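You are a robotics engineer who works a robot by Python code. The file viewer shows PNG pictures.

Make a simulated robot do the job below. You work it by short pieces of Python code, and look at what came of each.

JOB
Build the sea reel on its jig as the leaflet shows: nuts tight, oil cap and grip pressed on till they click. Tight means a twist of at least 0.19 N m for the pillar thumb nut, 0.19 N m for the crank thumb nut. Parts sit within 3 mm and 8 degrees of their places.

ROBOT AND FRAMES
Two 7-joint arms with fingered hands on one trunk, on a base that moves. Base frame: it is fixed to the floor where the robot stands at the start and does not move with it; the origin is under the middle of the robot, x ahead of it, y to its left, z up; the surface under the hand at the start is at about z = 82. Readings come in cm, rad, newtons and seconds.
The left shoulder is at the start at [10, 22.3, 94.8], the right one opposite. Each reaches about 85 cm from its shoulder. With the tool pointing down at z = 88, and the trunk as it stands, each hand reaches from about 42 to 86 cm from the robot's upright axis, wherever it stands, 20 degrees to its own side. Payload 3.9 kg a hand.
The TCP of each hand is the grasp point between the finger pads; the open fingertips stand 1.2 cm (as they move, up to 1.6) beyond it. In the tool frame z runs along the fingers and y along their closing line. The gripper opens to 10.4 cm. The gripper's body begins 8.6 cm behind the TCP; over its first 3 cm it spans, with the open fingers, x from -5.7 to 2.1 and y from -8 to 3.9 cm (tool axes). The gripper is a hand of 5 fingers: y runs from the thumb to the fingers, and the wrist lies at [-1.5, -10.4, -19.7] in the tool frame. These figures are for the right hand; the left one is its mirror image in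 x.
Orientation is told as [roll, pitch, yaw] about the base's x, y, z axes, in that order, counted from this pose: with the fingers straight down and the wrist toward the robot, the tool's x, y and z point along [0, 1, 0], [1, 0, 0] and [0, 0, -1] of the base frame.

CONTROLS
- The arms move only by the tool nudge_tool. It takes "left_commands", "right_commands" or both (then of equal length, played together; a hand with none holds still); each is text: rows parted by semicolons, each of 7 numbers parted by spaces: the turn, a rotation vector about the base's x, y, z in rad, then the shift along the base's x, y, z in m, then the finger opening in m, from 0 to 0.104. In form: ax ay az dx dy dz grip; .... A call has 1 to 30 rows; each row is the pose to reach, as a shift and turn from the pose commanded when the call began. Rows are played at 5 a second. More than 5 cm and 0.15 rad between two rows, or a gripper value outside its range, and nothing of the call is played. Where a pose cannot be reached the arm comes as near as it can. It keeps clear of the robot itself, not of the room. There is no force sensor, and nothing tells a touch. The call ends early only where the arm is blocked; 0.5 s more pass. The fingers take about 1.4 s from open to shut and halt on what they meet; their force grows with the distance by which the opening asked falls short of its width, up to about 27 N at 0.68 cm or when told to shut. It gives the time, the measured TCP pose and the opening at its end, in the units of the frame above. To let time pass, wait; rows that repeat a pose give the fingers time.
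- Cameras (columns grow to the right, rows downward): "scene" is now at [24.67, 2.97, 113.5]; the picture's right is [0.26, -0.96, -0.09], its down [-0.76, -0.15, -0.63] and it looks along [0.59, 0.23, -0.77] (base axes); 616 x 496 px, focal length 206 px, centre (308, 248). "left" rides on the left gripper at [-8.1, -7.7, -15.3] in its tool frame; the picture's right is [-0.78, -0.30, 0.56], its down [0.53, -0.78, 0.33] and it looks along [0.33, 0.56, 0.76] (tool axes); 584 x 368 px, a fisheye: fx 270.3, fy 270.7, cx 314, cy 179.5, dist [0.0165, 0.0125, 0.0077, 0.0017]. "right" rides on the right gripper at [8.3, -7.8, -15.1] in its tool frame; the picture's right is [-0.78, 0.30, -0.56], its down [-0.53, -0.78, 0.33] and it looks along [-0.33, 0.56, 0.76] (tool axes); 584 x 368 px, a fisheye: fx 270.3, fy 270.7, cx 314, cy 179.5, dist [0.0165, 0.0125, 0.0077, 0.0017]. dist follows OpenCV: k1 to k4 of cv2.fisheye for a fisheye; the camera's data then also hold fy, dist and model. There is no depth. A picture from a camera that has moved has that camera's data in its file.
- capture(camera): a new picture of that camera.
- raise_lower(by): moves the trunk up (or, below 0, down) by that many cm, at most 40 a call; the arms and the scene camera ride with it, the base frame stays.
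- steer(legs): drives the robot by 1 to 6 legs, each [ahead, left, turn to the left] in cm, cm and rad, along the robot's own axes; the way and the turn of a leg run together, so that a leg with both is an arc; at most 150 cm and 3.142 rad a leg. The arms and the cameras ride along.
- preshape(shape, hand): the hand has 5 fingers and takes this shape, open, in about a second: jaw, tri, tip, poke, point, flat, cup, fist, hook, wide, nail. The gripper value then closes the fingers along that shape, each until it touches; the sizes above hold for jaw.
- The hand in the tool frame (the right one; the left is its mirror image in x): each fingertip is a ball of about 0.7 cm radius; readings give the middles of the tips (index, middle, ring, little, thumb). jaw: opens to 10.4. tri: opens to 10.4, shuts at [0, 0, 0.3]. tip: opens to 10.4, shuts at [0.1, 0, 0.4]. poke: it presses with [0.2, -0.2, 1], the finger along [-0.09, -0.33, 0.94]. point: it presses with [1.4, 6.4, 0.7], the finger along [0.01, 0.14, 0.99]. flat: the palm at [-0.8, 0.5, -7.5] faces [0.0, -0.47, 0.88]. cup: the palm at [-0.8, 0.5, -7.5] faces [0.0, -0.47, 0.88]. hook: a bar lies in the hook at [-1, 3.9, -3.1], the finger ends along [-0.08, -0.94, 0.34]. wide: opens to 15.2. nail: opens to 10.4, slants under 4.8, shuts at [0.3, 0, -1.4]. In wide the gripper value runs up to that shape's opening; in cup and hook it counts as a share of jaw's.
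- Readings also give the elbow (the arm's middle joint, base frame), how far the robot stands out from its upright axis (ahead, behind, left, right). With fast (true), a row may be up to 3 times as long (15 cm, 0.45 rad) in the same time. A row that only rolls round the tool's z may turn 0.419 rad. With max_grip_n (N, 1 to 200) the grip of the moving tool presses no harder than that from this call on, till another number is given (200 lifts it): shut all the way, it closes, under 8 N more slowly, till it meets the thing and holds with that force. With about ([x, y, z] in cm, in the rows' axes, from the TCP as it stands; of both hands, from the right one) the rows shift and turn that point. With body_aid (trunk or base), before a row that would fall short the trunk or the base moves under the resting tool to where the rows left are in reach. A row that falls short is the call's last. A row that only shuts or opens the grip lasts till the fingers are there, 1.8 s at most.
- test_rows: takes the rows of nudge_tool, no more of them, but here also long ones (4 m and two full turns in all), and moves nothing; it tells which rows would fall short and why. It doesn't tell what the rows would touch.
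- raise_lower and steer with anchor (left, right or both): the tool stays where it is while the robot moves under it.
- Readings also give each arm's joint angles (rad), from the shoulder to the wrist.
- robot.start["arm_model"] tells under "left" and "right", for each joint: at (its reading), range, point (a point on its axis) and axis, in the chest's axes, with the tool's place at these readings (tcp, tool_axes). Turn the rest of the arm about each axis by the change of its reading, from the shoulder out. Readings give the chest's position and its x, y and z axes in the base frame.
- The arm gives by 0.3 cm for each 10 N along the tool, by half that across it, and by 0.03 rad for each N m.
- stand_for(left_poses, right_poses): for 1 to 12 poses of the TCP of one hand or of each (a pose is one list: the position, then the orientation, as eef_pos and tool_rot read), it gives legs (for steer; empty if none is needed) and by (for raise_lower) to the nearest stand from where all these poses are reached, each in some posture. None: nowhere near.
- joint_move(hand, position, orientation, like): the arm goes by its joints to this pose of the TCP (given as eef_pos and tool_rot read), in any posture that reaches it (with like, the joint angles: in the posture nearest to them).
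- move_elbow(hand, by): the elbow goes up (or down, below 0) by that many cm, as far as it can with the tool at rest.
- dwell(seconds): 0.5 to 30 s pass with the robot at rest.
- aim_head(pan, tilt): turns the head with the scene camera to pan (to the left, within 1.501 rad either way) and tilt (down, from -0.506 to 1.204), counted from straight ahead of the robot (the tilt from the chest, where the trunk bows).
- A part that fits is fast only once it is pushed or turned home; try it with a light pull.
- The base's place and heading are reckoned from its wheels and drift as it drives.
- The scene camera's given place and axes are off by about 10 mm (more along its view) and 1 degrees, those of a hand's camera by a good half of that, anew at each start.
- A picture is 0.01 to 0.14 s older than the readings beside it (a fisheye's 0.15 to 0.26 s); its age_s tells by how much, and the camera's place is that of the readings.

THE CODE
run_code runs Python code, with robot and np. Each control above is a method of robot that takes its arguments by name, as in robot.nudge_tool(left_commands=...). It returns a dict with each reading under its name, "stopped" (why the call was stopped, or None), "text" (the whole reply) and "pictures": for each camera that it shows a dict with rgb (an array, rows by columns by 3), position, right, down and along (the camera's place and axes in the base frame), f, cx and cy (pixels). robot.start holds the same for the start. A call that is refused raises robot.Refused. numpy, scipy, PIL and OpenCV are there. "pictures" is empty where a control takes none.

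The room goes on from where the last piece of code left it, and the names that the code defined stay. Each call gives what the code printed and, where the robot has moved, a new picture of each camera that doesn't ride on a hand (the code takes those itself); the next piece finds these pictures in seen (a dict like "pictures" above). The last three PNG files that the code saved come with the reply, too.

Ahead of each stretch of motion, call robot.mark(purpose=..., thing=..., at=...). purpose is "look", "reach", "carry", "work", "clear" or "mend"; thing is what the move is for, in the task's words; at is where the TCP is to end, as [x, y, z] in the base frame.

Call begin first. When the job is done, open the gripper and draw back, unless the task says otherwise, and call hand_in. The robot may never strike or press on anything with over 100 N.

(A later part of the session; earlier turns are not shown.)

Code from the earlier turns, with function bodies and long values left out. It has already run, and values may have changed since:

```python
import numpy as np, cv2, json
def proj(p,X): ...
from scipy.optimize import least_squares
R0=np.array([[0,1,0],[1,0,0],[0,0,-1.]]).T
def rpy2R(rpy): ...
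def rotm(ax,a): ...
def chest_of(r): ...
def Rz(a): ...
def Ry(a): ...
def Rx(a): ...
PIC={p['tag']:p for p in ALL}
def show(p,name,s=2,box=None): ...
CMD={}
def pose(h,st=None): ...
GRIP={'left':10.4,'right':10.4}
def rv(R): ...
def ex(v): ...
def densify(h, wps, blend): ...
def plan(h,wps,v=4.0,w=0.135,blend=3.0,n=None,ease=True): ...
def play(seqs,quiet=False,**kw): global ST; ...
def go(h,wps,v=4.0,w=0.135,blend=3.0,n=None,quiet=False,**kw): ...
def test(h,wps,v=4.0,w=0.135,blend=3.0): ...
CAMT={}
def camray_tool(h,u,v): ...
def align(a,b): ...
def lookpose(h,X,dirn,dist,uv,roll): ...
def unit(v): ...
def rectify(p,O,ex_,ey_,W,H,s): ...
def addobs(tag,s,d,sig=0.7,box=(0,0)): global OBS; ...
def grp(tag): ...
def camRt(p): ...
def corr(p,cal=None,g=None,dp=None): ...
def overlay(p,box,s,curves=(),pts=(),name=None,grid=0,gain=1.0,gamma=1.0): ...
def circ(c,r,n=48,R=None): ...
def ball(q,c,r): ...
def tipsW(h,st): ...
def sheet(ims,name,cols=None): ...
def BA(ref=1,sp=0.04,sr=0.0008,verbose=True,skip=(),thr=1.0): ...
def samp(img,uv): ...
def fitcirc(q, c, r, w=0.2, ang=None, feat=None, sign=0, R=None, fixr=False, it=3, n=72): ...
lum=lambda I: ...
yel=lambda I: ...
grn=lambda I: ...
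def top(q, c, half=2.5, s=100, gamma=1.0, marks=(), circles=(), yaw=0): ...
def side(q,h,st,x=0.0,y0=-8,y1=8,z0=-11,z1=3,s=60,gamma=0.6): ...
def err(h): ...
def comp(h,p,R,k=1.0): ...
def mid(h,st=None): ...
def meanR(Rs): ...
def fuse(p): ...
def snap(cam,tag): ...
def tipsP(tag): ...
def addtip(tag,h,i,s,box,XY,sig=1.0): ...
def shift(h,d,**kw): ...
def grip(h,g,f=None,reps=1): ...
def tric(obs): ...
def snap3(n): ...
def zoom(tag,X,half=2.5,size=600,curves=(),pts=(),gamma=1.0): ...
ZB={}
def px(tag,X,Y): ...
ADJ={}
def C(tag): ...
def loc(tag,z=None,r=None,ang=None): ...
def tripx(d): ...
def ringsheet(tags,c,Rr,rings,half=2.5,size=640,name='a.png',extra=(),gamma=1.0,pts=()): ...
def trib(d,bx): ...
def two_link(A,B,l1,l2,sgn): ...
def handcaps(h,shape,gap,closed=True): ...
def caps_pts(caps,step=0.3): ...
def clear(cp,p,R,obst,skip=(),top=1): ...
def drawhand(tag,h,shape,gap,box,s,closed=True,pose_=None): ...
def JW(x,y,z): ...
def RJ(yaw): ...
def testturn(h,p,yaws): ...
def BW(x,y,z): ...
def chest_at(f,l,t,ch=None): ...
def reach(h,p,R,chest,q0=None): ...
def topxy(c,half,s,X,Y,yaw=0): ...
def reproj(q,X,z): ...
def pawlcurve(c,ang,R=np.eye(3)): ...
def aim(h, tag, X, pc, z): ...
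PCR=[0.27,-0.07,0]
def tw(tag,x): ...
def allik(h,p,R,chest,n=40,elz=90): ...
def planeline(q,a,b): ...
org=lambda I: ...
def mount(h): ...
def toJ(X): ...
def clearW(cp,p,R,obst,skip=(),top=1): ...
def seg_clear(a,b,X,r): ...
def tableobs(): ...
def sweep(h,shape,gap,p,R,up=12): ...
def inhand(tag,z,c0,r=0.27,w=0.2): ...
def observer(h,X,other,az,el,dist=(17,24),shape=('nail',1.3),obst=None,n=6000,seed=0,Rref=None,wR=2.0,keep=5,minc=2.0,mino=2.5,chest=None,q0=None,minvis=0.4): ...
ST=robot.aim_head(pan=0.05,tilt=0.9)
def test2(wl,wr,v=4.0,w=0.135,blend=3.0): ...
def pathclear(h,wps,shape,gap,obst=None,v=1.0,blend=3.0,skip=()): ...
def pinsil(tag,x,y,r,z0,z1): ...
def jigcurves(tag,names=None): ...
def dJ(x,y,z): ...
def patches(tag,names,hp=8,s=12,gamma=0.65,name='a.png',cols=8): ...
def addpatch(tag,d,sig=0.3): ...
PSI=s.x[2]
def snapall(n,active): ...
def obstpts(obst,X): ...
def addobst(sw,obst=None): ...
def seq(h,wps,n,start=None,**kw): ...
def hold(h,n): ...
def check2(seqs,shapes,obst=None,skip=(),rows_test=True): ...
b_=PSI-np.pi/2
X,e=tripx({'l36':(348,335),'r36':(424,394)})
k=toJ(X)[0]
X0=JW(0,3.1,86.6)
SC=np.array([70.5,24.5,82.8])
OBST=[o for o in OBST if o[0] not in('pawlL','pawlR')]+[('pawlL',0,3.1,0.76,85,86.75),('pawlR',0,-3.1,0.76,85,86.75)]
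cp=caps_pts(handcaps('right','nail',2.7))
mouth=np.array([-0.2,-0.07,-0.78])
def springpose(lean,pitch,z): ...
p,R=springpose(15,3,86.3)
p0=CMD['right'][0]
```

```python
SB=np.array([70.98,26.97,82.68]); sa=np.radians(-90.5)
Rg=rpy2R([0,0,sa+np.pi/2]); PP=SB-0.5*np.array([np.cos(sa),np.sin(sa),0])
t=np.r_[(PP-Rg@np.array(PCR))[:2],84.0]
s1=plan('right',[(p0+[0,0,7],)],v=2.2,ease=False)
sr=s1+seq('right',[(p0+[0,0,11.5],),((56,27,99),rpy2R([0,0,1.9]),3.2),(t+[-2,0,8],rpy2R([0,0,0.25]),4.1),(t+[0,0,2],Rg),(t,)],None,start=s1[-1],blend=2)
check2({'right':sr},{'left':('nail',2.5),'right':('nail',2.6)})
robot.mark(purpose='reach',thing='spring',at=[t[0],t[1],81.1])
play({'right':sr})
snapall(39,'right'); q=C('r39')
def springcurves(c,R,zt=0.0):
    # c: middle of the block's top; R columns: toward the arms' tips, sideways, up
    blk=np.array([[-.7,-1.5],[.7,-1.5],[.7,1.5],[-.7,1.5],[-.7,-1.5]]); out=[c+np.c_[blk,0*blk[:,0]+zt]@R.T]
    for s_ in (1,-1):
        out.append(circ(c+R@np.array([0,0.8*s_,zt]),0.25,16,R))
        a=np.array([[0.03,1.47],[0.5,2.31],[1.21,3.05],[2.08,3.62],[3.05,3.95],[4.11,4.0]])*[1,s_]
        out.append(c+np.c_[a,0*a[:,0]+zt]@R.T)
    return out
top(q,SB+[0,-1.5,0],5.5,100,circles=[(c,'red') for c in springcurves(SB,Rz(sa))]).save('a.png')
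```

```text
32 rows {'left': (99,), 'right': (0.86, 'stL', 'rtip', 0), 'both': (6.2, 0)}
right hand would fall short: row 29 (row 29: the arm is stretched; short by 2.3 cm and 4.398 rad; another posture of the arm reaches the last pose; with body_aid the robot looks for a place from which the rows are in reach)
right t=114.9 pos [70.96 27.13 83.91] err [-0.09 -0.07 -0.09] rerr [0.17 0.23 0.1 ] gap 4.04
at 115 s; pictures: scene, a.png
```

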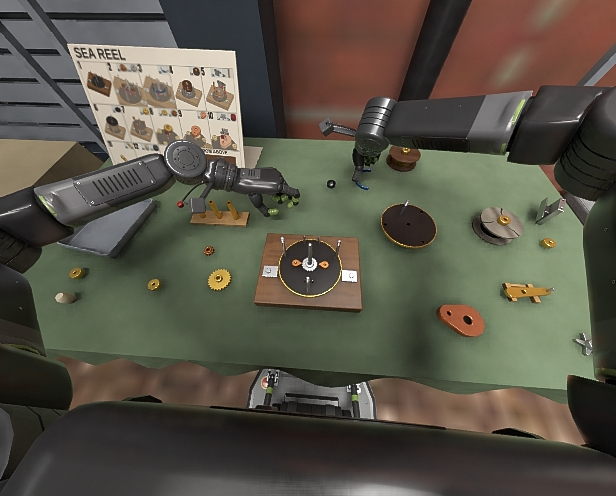

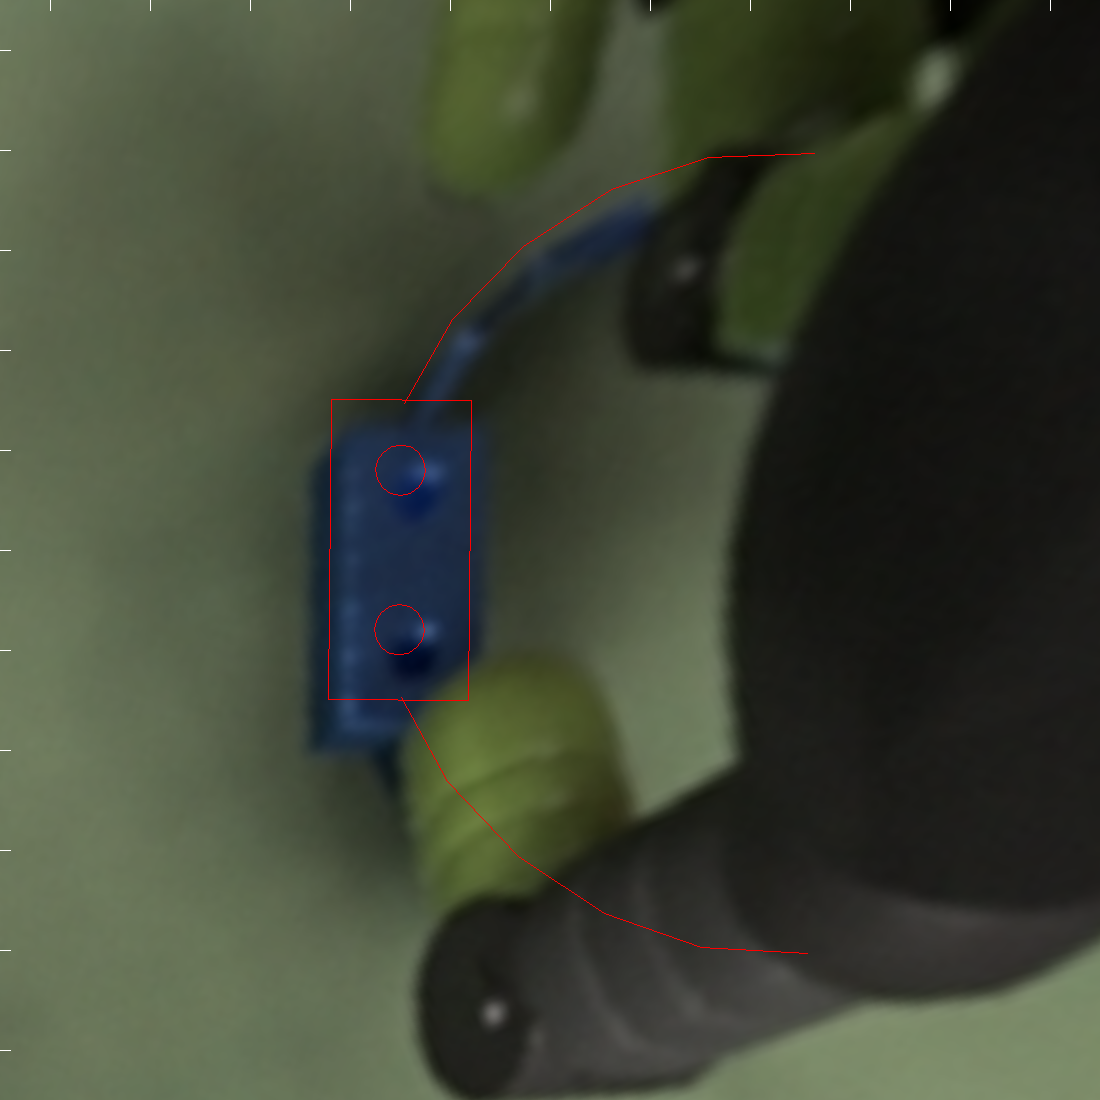

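```python
def rows(h,seq):
    p0,R0_=CMD[h]; out=[]; prev=np.zeros(3)
    for p,R,g in seq:
        v=rv(R@R0_.T); a=np.linalg.norm(v)
        if a>1e-6:
            alt=v*(a-2*np.pi)/a
            if np.linalg.norm(alt-prev)<np.linalg.norm(v-prev): v=alt
        prev=v; out.append(' '.join(f'{x:.5f}' for x in np.r_[v,(p-p0)/100,g/100]))
    return '; '.join(out)
SB=reproj(q,topxy(SB+[0,-1.5,0],5.5,100,414,574),82.75); print(SB)
PP=SB-0.52*np.array([np.cos(sa),np.sin(sa),0])
t=aim('right','r39',PP,[0.25,-0.07,0],81.02)
go('right',[(t+[0,0,1.2],),(t,)],v=1.1,blend=0.5)
snapall(40,'right'); q=C('r40'); pm,Rm=PIC['r40']['tool']
top(q,SB,3,130,gamma=0.6,circles=[(c,'red') for c in springcurves(SB,Rz(sa))]+[(circ(c,0.72),'cyan') for c in tipsP('r40')[[0,4]]]).save('a.png'); print(Rm.T@(SB-pm),ST['right_fingertips'])
```

```text
[70.71 26.86 82.75]
right t=116.0 pos [70.93 27.27 81.3 ] err [0.1  0.16 0.23] rerr [ 0.34 -0.06  0.04] gap 4.09
[-0.38 -0.19 -1.53] [[0.18, 2.72, -1.38], [-0.92, -0.37, -4.69], [-2.54, -0.75, -5.67], [-3.73, -0.77, -6.19], [0.11, -2.87, -1.5]]
at 116 s; pictures: scene, a.png
```

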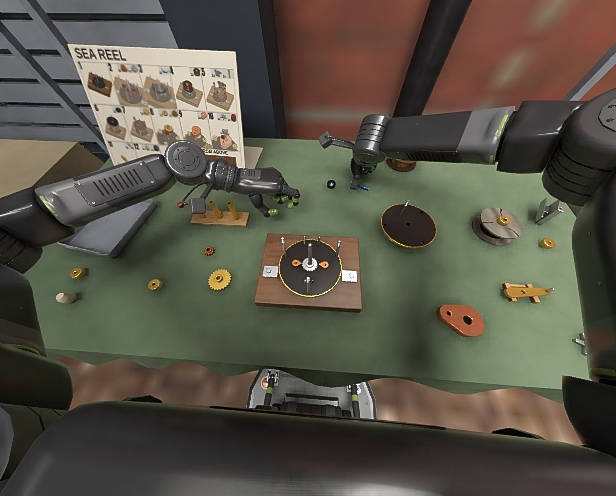

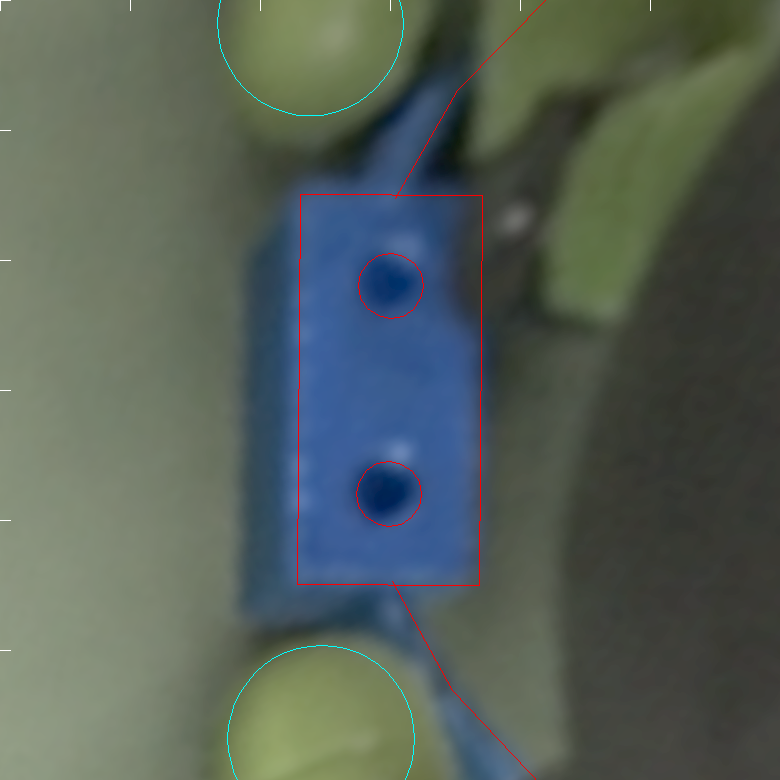

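```python
shift('right',[0,-0.2,0.03])
grip('right',0,5)
snap('right','r41')
robot.mark(purpose='carry',thing='spring',at=[33.5,32.9,85.5])
go('right',[(CMD['right'][0]+[0,0,3.2],)],v=0.8)
print(ST['right_fingertips'])
snapall(42,'right')
ims=[]
for t in ('r41','r42'):
    c=tw(t,[-0.27,-0.07,-1.53]); ims.append(top(C(t),c,4.5,90,gamma=0.6,circles=[(k,'red') for k in springcurves(c,Rz(sa))]+[(circ(k,0.72),'cyan') for k in tipsP(t)[[0,4]]]))
sheet(ims,'a.png')
```

```text
right t=116.5 pos [70.91 27.23 81.3 ] err [0.08 0.32 0.2 ] rerr [ 0.29 -0.12  0.33] gap 4.11
right t=117.3 pos [70.85 26.96 81.23] err [0.02 0.05 0.13] rerr [0.34 0.05 0.1 ] gap 3.07
tips [0.24, 2.12, -1.46] [0.2, -2.42, -1.5]
right t=119.0 pos [70.87 27.09 84.27] err [ 0.04  0.18 -0.03] rerr [0.17 0.17 0.1 ] gap 2.46
[[0.3, 2.0, -1.32], [-0.9, -0.36, -5.71], [-2.52, -0.55, -6.37], [-3.69, -0.6, -6.94], [0.2, -2.08, -1.45]]
at 119 s; pictures: scene, a.png
```

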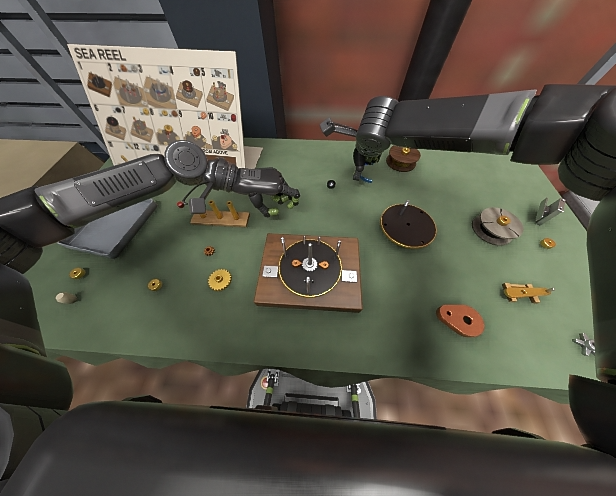

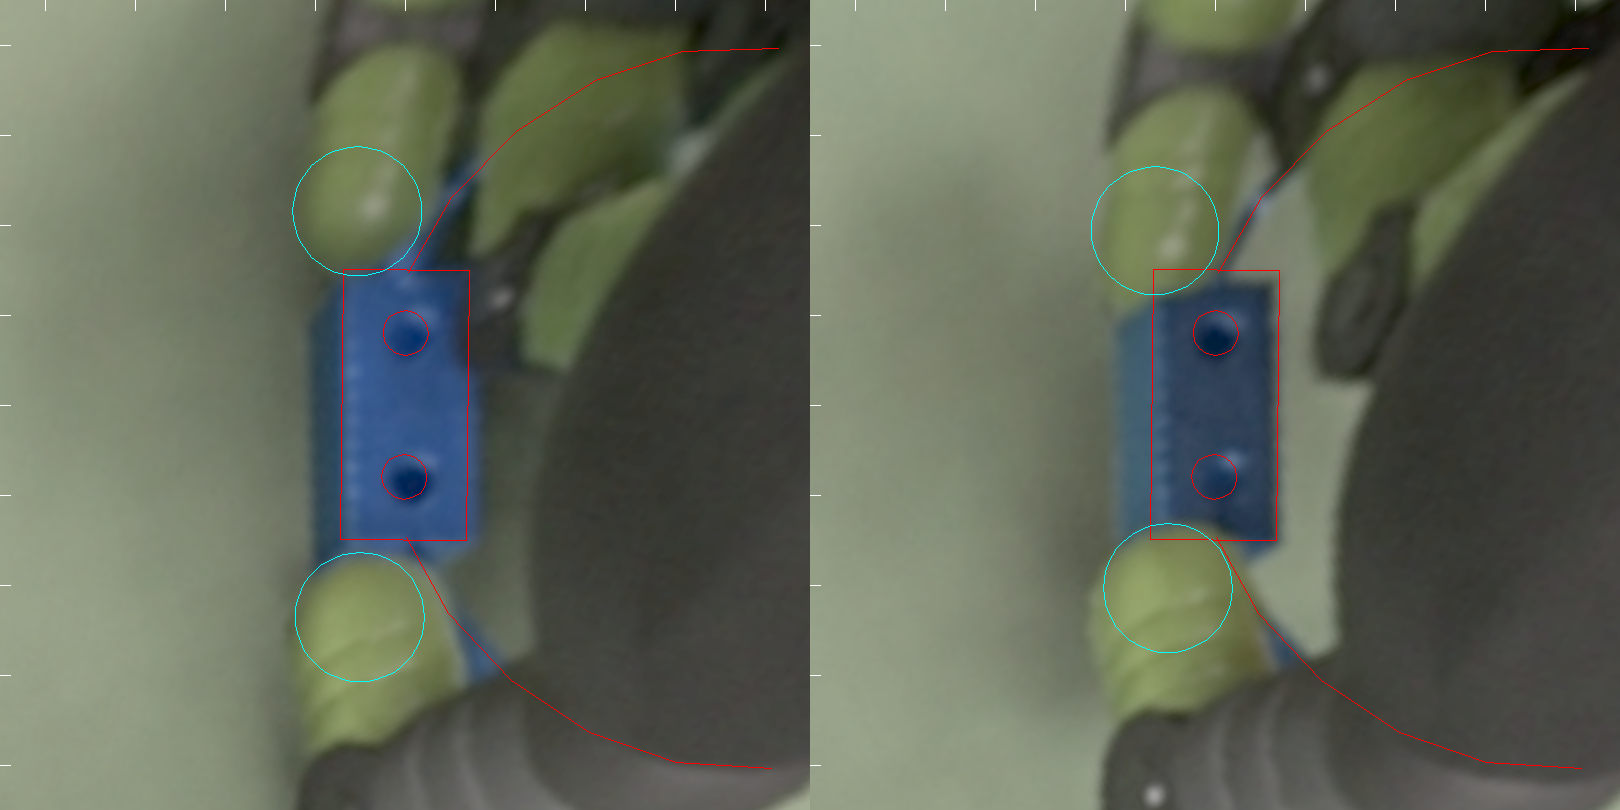

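```python
mouth=np.array([-0.2,-0.13,-0.8])
pS,RS=springpose(16,2,89.8)
p0=CMD['right'][0]
sr=plan('right',[(p0+[-3,0,8],rpy2R([0,0,0.15])),(pS+[12,-4,11],ex(0.7*rv(RS@Rg.T))@Rg),(pS+[0,0,9.5],RS),(pS+[0,0,6.5],RS)],blend=2,v=3.5,w=0.12)
sr+=seq('right',[(pS,RS)],None,start=sr[-1],v=1.5)
check2({'right':sr},{'left':('nail',2.5),'right':('nail',2.6)})
```

```text
24 rows {'left': (99,), 'right': (0.6, 'spindle', 'lmid', 23), 'both': (10.2, 9)}
every row is in reach
at 119 s; pictures: scene
```

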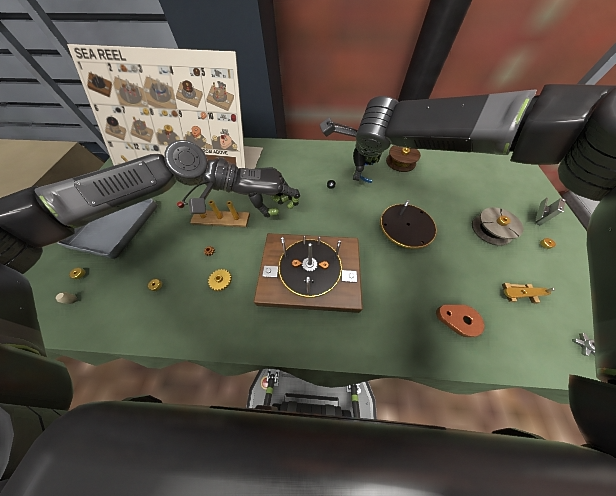

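```python
sr=plan('right',[(p0+[-3,0,8],rpy2R([0,0,0.15])),(pS+[12,-4,11],ex(0.7*rv(RS@Rg.T))@Rg),(pS+[0,0,9.5],RS),(pS+[0,0,6.5],RS)],blend=2,v=3.5,w=0.12)
play({'right':sr})
snapall(43,'right')
loc('r43');loc('l43')
RSP0=np.array([[-1,0,0],[0,1,0],[0,0,-1.]]).T   # spring axes in the right tool frame
def sprW(tag,c,droop,yaw=0,roll=0):
    Rm=PIC[tag]['tool'][1]; return tw(tag,c),Rm@RSP0@Rz(np.radians(yaw))@Ry(np.radians(droop))@Rx(np.radians(roll))
c,R=sprW('r43',[-0.24,-0.13,-1.5],10)
sheet([zoom(t,c,4.5,800,curves=[(k,'red') for k in springcurves(c,R)],gamma=0.7) for t in ('r43','s43')],'a.png')
sheet([show(PIC['l43'],'b.png',2),show(PIC['r43'],'b.png',2)],'b.png',1)
```

```text
right t=123.0 pos [33.67 32.94 95.58] err [ 0.14 -0.04  0.11] rerr [-0.2  -0.01 -0.27] gap 2.46
r43 adj [0.08 0.17 0.  ] r 6.46 rms 0.012 n 141
l43 adj [ 0.13 -0.09  0.  ] r 6.59 rms 0.021 n 156
at 123 s; pictures: scene, a.png, b.png
```

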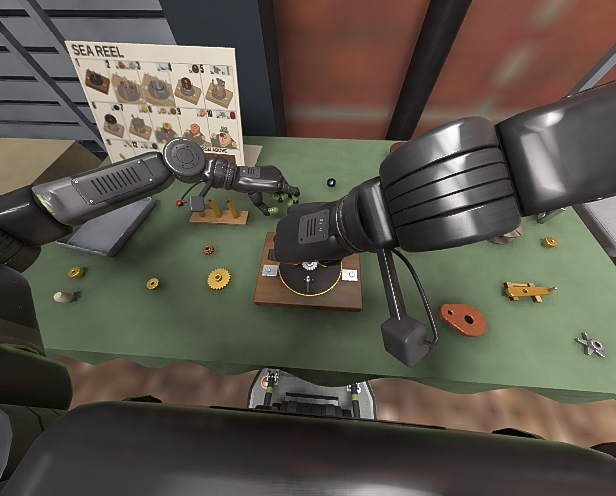

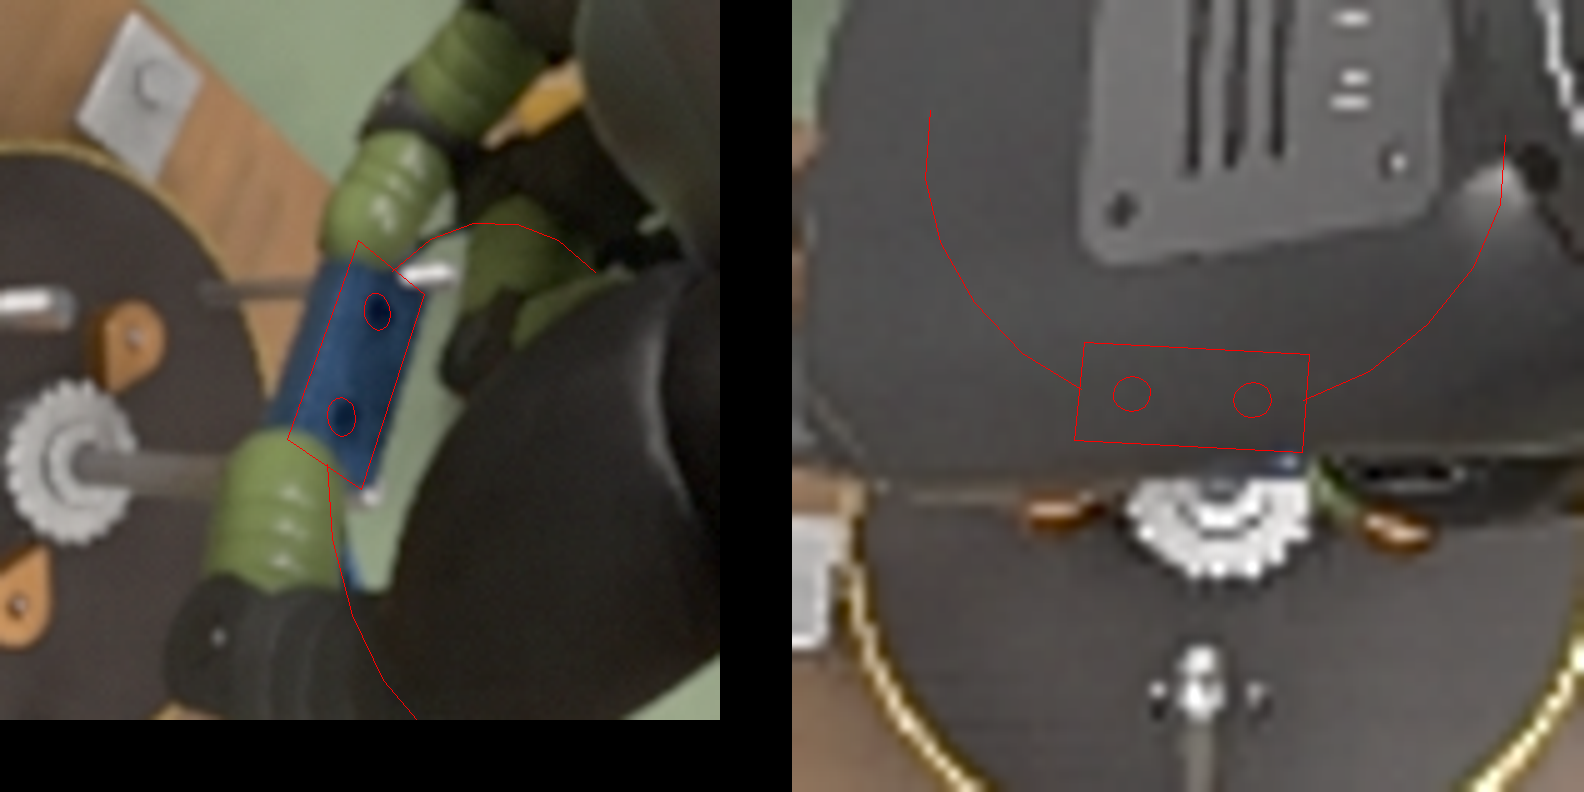

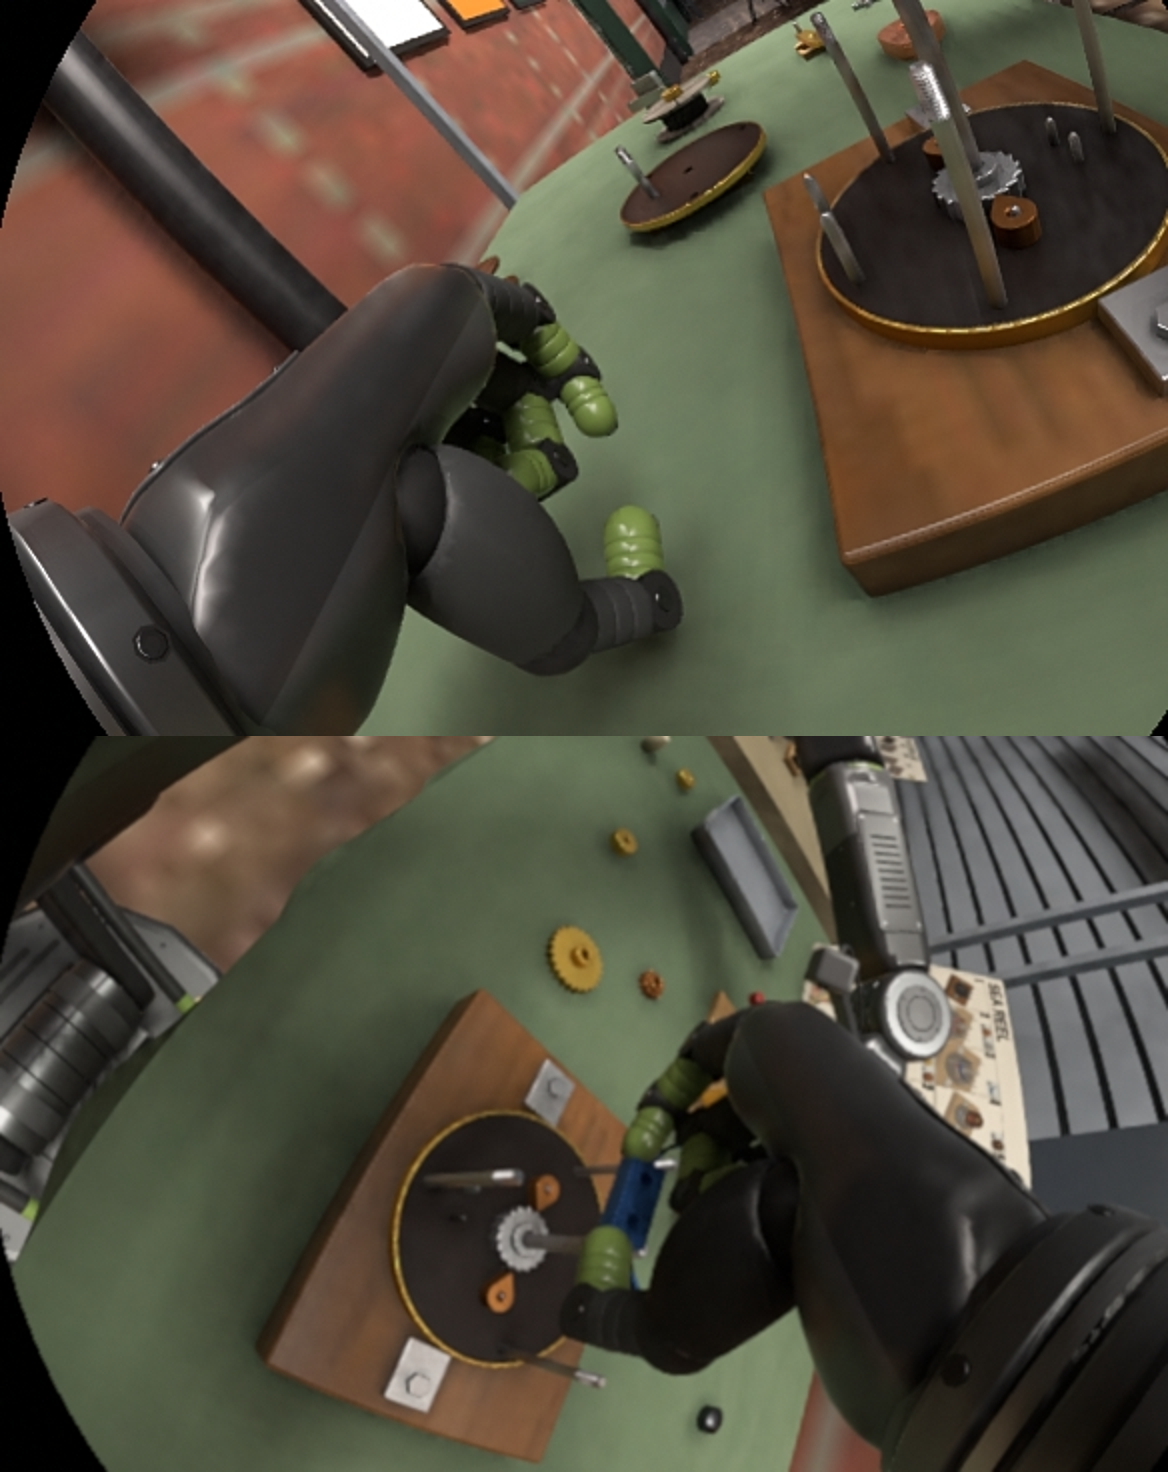

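```python
sheet([overlay(PIC[t],(285,185,365,295),7,gamma=0.55) for t in ('r41','r42','r43')],'a.png')
```

```text
at 123 s; pictures: a.png
```

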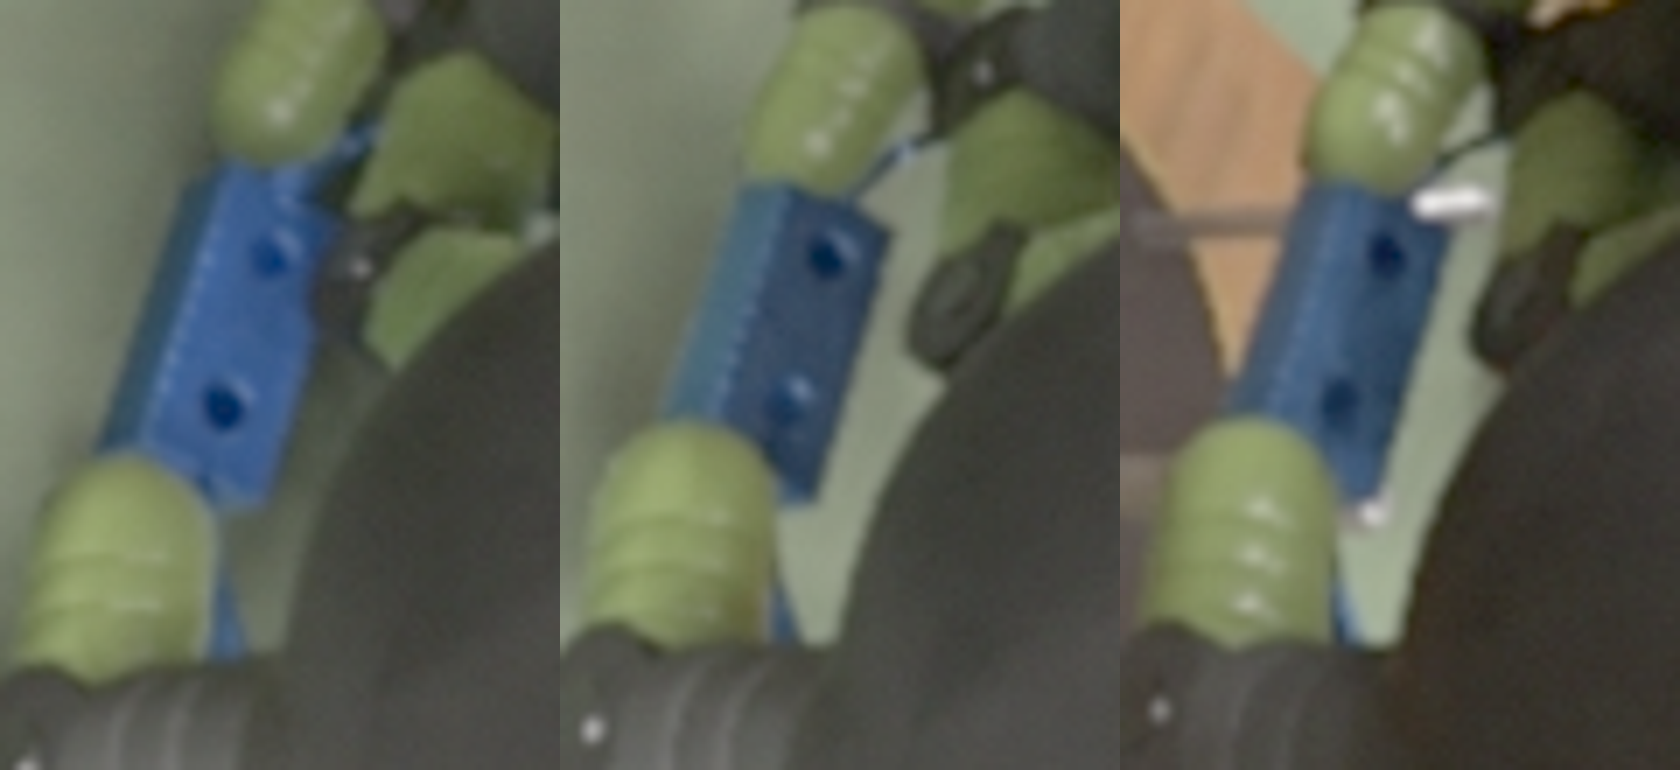

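```python
k=toJ(c)[0]; print(k)
go('right',[(CMD['right'][0]+dJ(-3.9-k[0],-k[1],-1),),(CMD['right'][0]+dJ(-3.9-k[0],-k[1],-7),)],v=1.5,blend=0.5)
snapall(44,'right')
loc('r44');loc('l44')
c,R=sprW('r44',[-0.24,-0.13,-1.5],10); print(toJ(c))
sheet([zoom(t,c+dJ(1.5,0,-1),5,950,curves=[(k,'yellow') for k in springcurves(c,R)]+jigcurves(t,['sgL','sgR','stF','sp']),gamma=0.6) for t in ('l44','r44')],'a.png')
```

```text
[-3.73  0.15 96.98]
right t=124.6 pos [33.37 32.81 88.23] err [-0.02  0.01 -0.24] rerr [-0.15  0.06 -0.22] gap 2.49
r44 adj [0.16 0.17 0.  ] r 6.50 rms 0.011 n 112
l44 adj [ 0.1  -0.18  0.  ] r 6.56 rms 0.019 n 139
[[-3.97  0.05 89.79]]
at 125 s; pictures: scene, a.png
```

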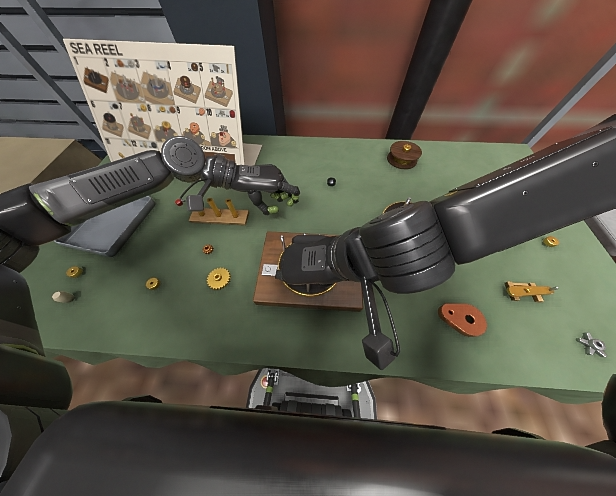

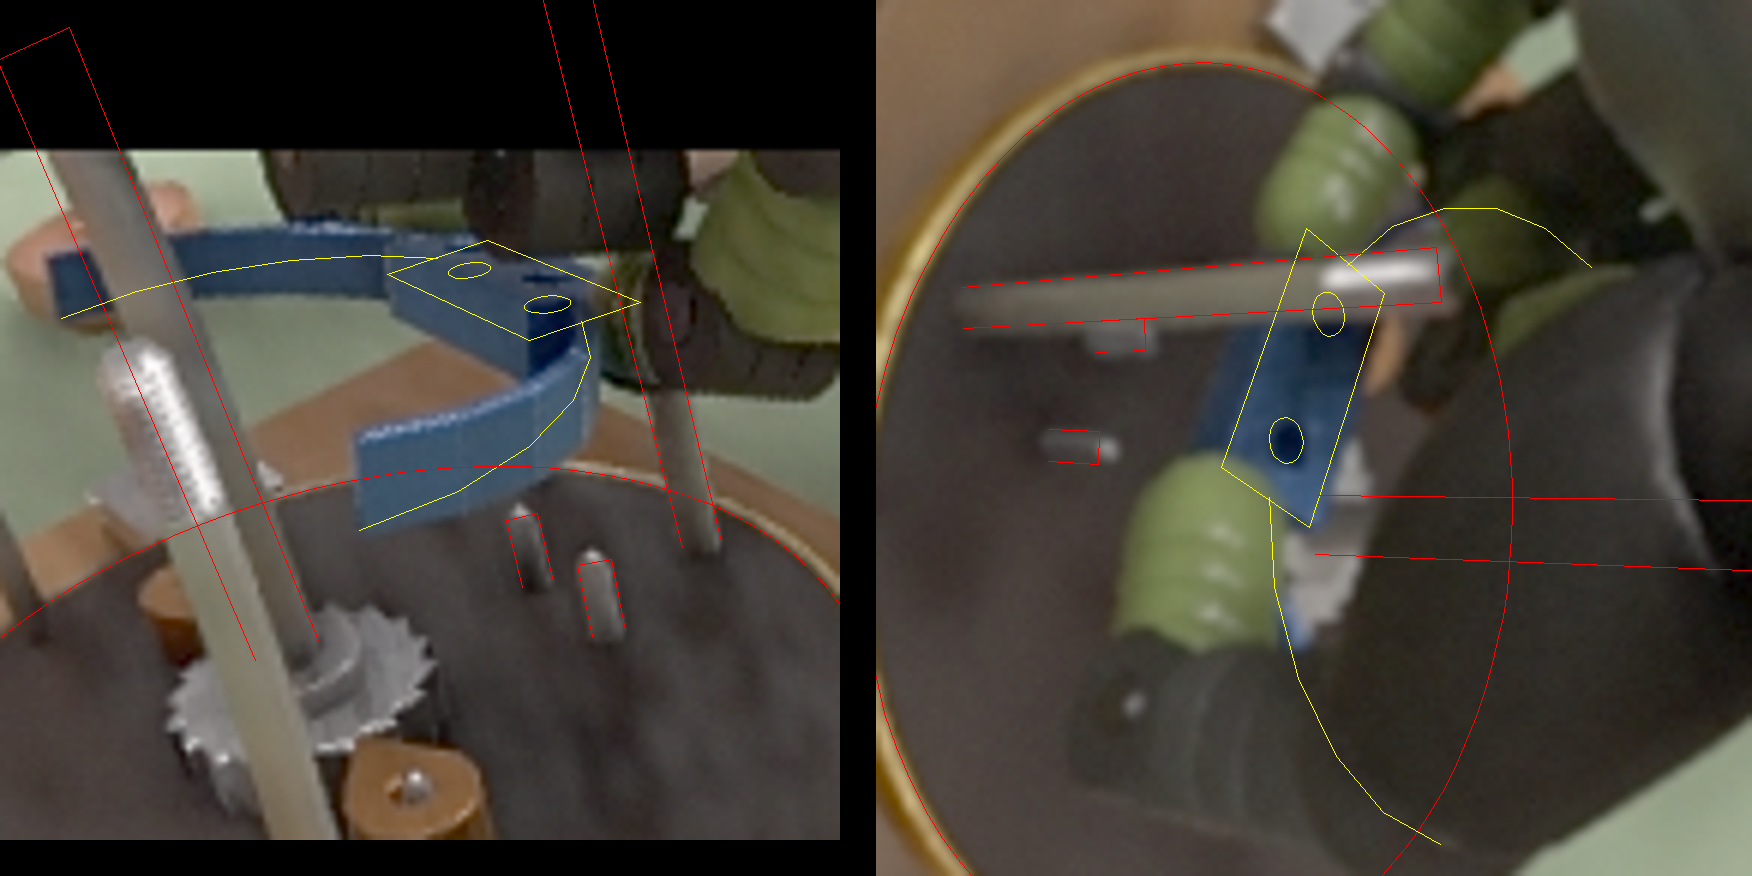

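```python
print(ZB.keys() if isinstance(ZB,dict) else ZB)
print(pose('right'),CMD['right'],GRIP)
```

```text
dict_keys(['l15', 'r15', 's15', 'l16', 'r16', 's16', 'l17', 'r17', 's17', 'l20', 'l21', 'l22', 'l23', 'r25', 'r26', 'r27', 'r28', 's24', 'l24', 'r30', 'r29', 'l31', 'r31', 'l32', 'r32', 'l33', 'r33', 'l34', 'r34', 'l35', 'r35', 'l36', 'r36', 'l37', 'r37', 'l38', 'r38', 'r43', 's43', 'l44', 'r44'])
(array([33.37, 32.81, 88.23]), array([[-0.95, -0.15,  0.28],
       [-0.15,  0.99,  0.01],
       [-0.27, -0.04, -0.96]])) (array([33.39, 32.8 , 88.47]), array([[-0.95, -0.15,  0.28],
       [-0.16,  0.99,  0.01],
       [-0.28, -0.03, -0.96]])) {'left': np.float64(2.5), 'right': np.float64(0.0)}
at 125 s; pictures: none, as the robot has not moved
```

```python
import inspect
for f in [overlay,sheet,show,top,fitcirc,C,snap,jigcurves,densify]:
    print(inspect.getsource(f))
c,R=sprW('r44',[-0.24,-0.13,-1.5],10)
X=JW(-2,0,89.5)
a=zoom('l44',X,5,1000); b=zoom('r44',X,5,1000)
print(type(a),a.size if hasattr(a,'size') else None)
a.save('a.png'); b.save('b.png')
```

```text
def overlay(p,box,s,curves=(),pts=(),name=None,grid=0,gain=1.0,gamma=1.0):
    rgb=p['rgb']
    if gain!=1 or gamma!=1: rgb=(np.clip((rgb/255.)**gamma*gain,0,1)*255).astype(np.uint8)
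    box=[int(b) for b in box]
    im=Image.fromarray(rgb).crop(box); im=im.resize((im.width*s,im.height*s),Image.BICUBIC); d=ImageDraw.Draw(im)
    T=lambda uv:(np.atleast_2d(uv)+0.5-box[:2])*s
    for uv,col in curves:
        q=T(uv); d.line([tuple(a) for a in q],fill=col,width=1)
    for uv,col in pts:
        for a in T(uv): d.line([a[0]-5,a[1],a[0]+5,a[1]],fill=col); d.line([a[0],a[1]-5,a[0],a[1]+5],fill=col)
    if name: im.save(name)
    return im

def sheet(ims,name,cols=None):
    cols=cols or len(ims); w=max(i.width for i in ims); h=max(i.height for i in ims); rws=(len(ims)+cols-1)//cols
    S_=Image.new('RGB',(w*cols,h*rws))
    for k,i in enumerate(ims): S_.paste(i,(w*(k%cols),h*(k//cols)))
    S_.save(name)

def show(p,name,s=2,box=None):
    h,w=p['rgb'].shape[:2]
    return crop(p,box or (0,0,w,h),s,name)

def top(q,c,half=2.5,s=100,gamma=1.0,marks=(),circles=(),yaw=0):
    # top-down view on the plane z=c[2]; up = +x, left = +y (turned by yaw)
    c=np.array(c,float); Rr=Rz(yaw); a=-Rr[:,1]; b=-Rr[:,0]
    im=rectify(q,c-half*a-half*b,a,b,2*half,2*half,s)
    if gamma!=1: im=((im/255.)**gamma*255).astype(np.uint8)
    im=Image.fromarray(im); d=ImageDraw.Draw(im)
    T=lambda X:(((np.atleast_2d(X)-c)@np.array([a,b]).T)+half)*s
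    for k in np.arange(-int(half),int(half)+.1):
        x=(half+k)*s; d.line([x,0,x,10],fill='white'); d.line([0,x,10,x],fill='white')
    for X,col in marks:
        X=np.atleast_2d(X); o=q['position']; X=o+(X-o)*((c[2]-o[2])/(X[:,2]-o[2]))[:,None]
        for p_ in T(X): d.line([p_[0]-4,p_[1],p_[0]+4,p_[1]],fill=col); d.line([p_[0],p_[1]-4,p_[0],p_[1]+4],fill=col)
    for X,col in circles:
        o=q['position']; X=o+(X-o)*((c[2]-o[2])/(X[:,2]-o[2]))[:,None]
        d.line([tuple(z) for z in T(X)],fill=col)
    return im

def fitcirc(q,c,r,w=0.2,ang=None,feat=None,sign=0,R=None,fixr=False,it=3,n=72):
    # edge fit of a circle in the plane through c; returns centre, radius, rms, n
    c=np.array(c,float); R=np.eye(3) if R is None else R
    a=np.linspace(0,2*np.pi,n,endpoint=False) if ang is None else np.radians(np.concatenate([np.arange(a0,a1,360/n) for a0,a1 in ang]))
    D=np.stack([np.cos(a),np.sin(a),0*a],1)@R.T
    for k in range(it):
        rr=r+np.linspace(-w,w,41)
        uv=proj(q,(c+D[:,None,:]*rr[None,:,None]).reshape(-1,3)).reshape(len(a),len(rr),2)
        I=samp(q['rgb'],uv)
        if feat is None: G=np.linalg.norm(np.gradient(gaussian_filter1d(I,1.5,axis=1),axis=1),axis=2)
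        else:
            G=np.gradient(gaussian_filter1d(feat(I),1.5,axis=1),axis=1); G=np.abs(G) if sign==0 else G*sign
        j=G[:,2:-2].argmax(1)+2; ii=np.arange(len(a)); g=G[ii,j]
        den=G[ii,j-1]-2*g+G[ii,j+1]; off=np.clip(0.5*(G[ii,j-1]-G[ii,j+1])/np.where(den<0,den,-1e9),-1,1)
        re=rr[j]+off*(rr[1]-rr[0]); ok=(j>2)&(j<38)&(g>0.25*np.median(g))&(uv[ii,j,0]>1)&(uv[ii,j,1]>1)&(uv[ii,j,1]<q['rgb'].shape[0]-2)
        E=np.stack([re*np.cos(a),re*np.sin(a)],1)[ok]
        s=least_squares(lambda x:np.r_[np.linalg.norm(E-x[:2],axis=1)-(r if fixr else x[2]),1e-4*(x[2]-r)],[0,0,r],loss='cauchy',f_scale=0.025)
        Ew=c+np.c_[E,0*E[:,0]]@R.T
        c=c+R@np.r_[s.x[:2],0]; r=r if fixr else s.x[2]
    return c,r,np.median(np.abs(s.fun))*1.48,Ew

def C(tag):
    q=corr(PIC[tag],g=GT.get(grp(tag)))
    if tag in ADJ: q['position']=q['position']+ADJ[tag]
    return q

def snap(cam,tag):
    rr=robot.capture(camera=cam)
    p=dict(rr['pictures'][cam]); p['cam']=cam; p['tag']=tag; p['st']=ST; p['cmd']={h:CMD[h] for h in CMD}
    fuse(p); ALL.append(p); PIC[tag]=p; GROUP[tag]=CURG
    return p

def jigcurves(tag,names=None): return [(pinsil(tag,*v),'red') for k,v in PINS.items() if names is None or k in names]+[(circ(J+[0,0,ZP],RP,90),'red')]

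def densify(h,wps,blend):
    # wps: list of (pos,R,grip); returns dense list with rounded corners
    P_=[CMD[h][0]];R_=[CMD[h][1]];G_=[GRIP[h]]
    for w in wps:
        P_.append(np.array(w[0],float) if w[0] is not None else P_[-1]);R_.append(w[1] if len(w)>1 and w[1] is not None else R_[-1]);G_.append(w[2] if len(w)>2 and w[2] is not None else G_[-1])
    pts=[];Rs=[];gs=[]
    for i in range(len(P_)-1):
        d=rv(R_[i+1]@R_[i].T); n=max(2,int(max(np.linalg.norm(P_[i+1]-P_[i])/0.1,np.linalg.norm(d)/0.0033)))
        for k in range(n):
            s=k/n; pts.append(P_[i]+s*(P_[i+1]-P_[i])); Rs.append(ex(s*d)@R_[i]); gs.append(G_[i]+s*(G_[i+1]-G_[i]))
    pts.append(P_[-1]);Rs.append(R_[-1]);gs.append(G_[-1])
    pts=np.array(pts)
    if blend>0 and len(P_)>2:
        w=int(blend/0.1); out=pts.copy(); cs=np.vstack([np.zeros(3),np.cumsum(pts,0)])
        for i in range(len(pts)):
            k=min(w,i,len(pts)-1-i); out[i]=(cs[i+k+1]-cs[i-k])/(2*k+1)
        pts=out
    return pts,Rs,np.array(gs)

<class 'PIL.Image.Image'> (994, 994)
at 125 s; pictures: a.png, b.png
```

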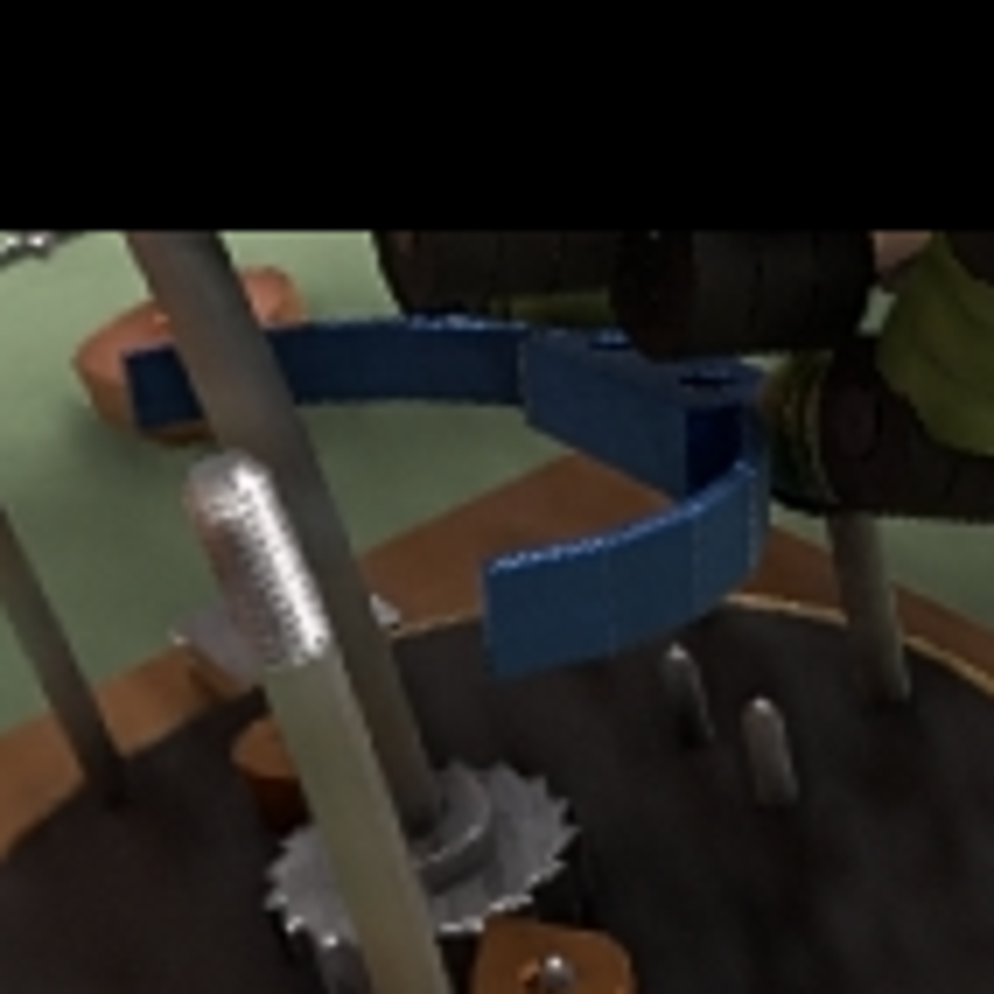

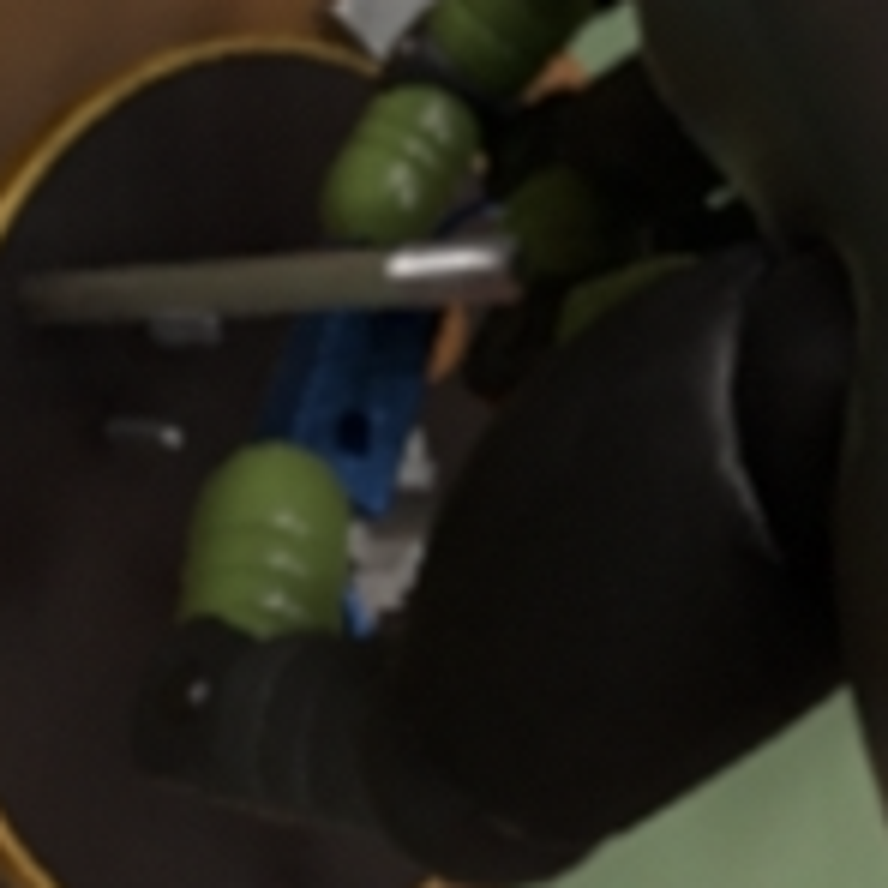

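```python
obs=[('l44',(487,567),'tipLt'),('l44',(492,680),'tipLb'),('l44',(124,357),'tipRt'),('l44',(135,428),'tipRb'),
     ('l44',(524,332),'cR'),('l44',(688,410),'cL'),('l44',(528,425),'cRb'),('l44',(707,380),'hL'),('l44',(617,341),'hR'),
     ('r44',(352,432),'hR'),('r44',(383,515),'cR')]
obs=[(t,px(t,*xy),k) for t,xy,k in obs]
def smodel(x):
    c=JW(*x[:3]); R=Rz(PSI)@Rz(x[3])@Ry(x[4])@Rx(x[5]); h,z0,tx,ty,hb=x[6:11]
    M=dict(tipLt=(tx,ty,z0),tipLb=(tx,ty,z0-h),tipRt=(tx,-ty,z0),tipRb=(tx,-ty,z0-h),cR=(.7,-1.5,0),cL=(.7,1.5,0),cRb=(.7,-1.5,-hb),hL=(0,.8,0),hR=(0,-.8,0))
    return c,R,{k:c+R@np.array(v) for k,v in M.items()}
def res(x):
    c,R,M=smodel(x)
    r=[proj(C(t),M[k])[0]-np.array(uv) for t,uv,k in obs]
    return np.r_[np.concatenate(r),(x[6]-.7)/.2,(x[7]+0.03)/.05,(x[8]-4.11)/.1,(x[9]-4.0)/.05,(x[10]-.75)/.2]
s=least_squares(res,[-3.9,0,90,0,-.2,0,.7,0,4.11,4,.75])
print(s.x[:3],np.degrees(s.x[3:6]),s.x[6:]); print(np.round(s.fun,1))
c,R,M=smodel(s.x)
cur=[(k,'yellow') for k in springcurves(c,R)]
a=zoom('l44',X,5,1000,curves=cur+jigcurves('l44')); b=zoom('r44',X,5,1000,curves=cur+jigcurves('r44'))
a.save('a.png'); b.save('b.png')
pm,Rm=PIC['r44']['tool']; print('in hand',Rm.T@(c-pm-ADJ['r44']))
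print(toJ(c+R@np.array([0,0,-s.x[10]])))
```

```text
[-4.14 -0.07 90.01] [  0.34 -14.16  -2.49] [ 0.86 -0.04  4.15  4.01  0.89]
[-0.1  0.3  0.  -0.4 -0.  -0.4  0.5  0.1 -0.5  0.8  0.3 -0.1  0.  -0.3  0.6 -0.1  0.1  0.1  0.2 -0.1  0.3  0.7  0.8 -0.1  0.4  0.1  0.7]
in hand [-0.14 -0.26 -1.75]
[[-3.93 -0.11 89.15]]
at 125 s; pictures: a.png, b.png
```

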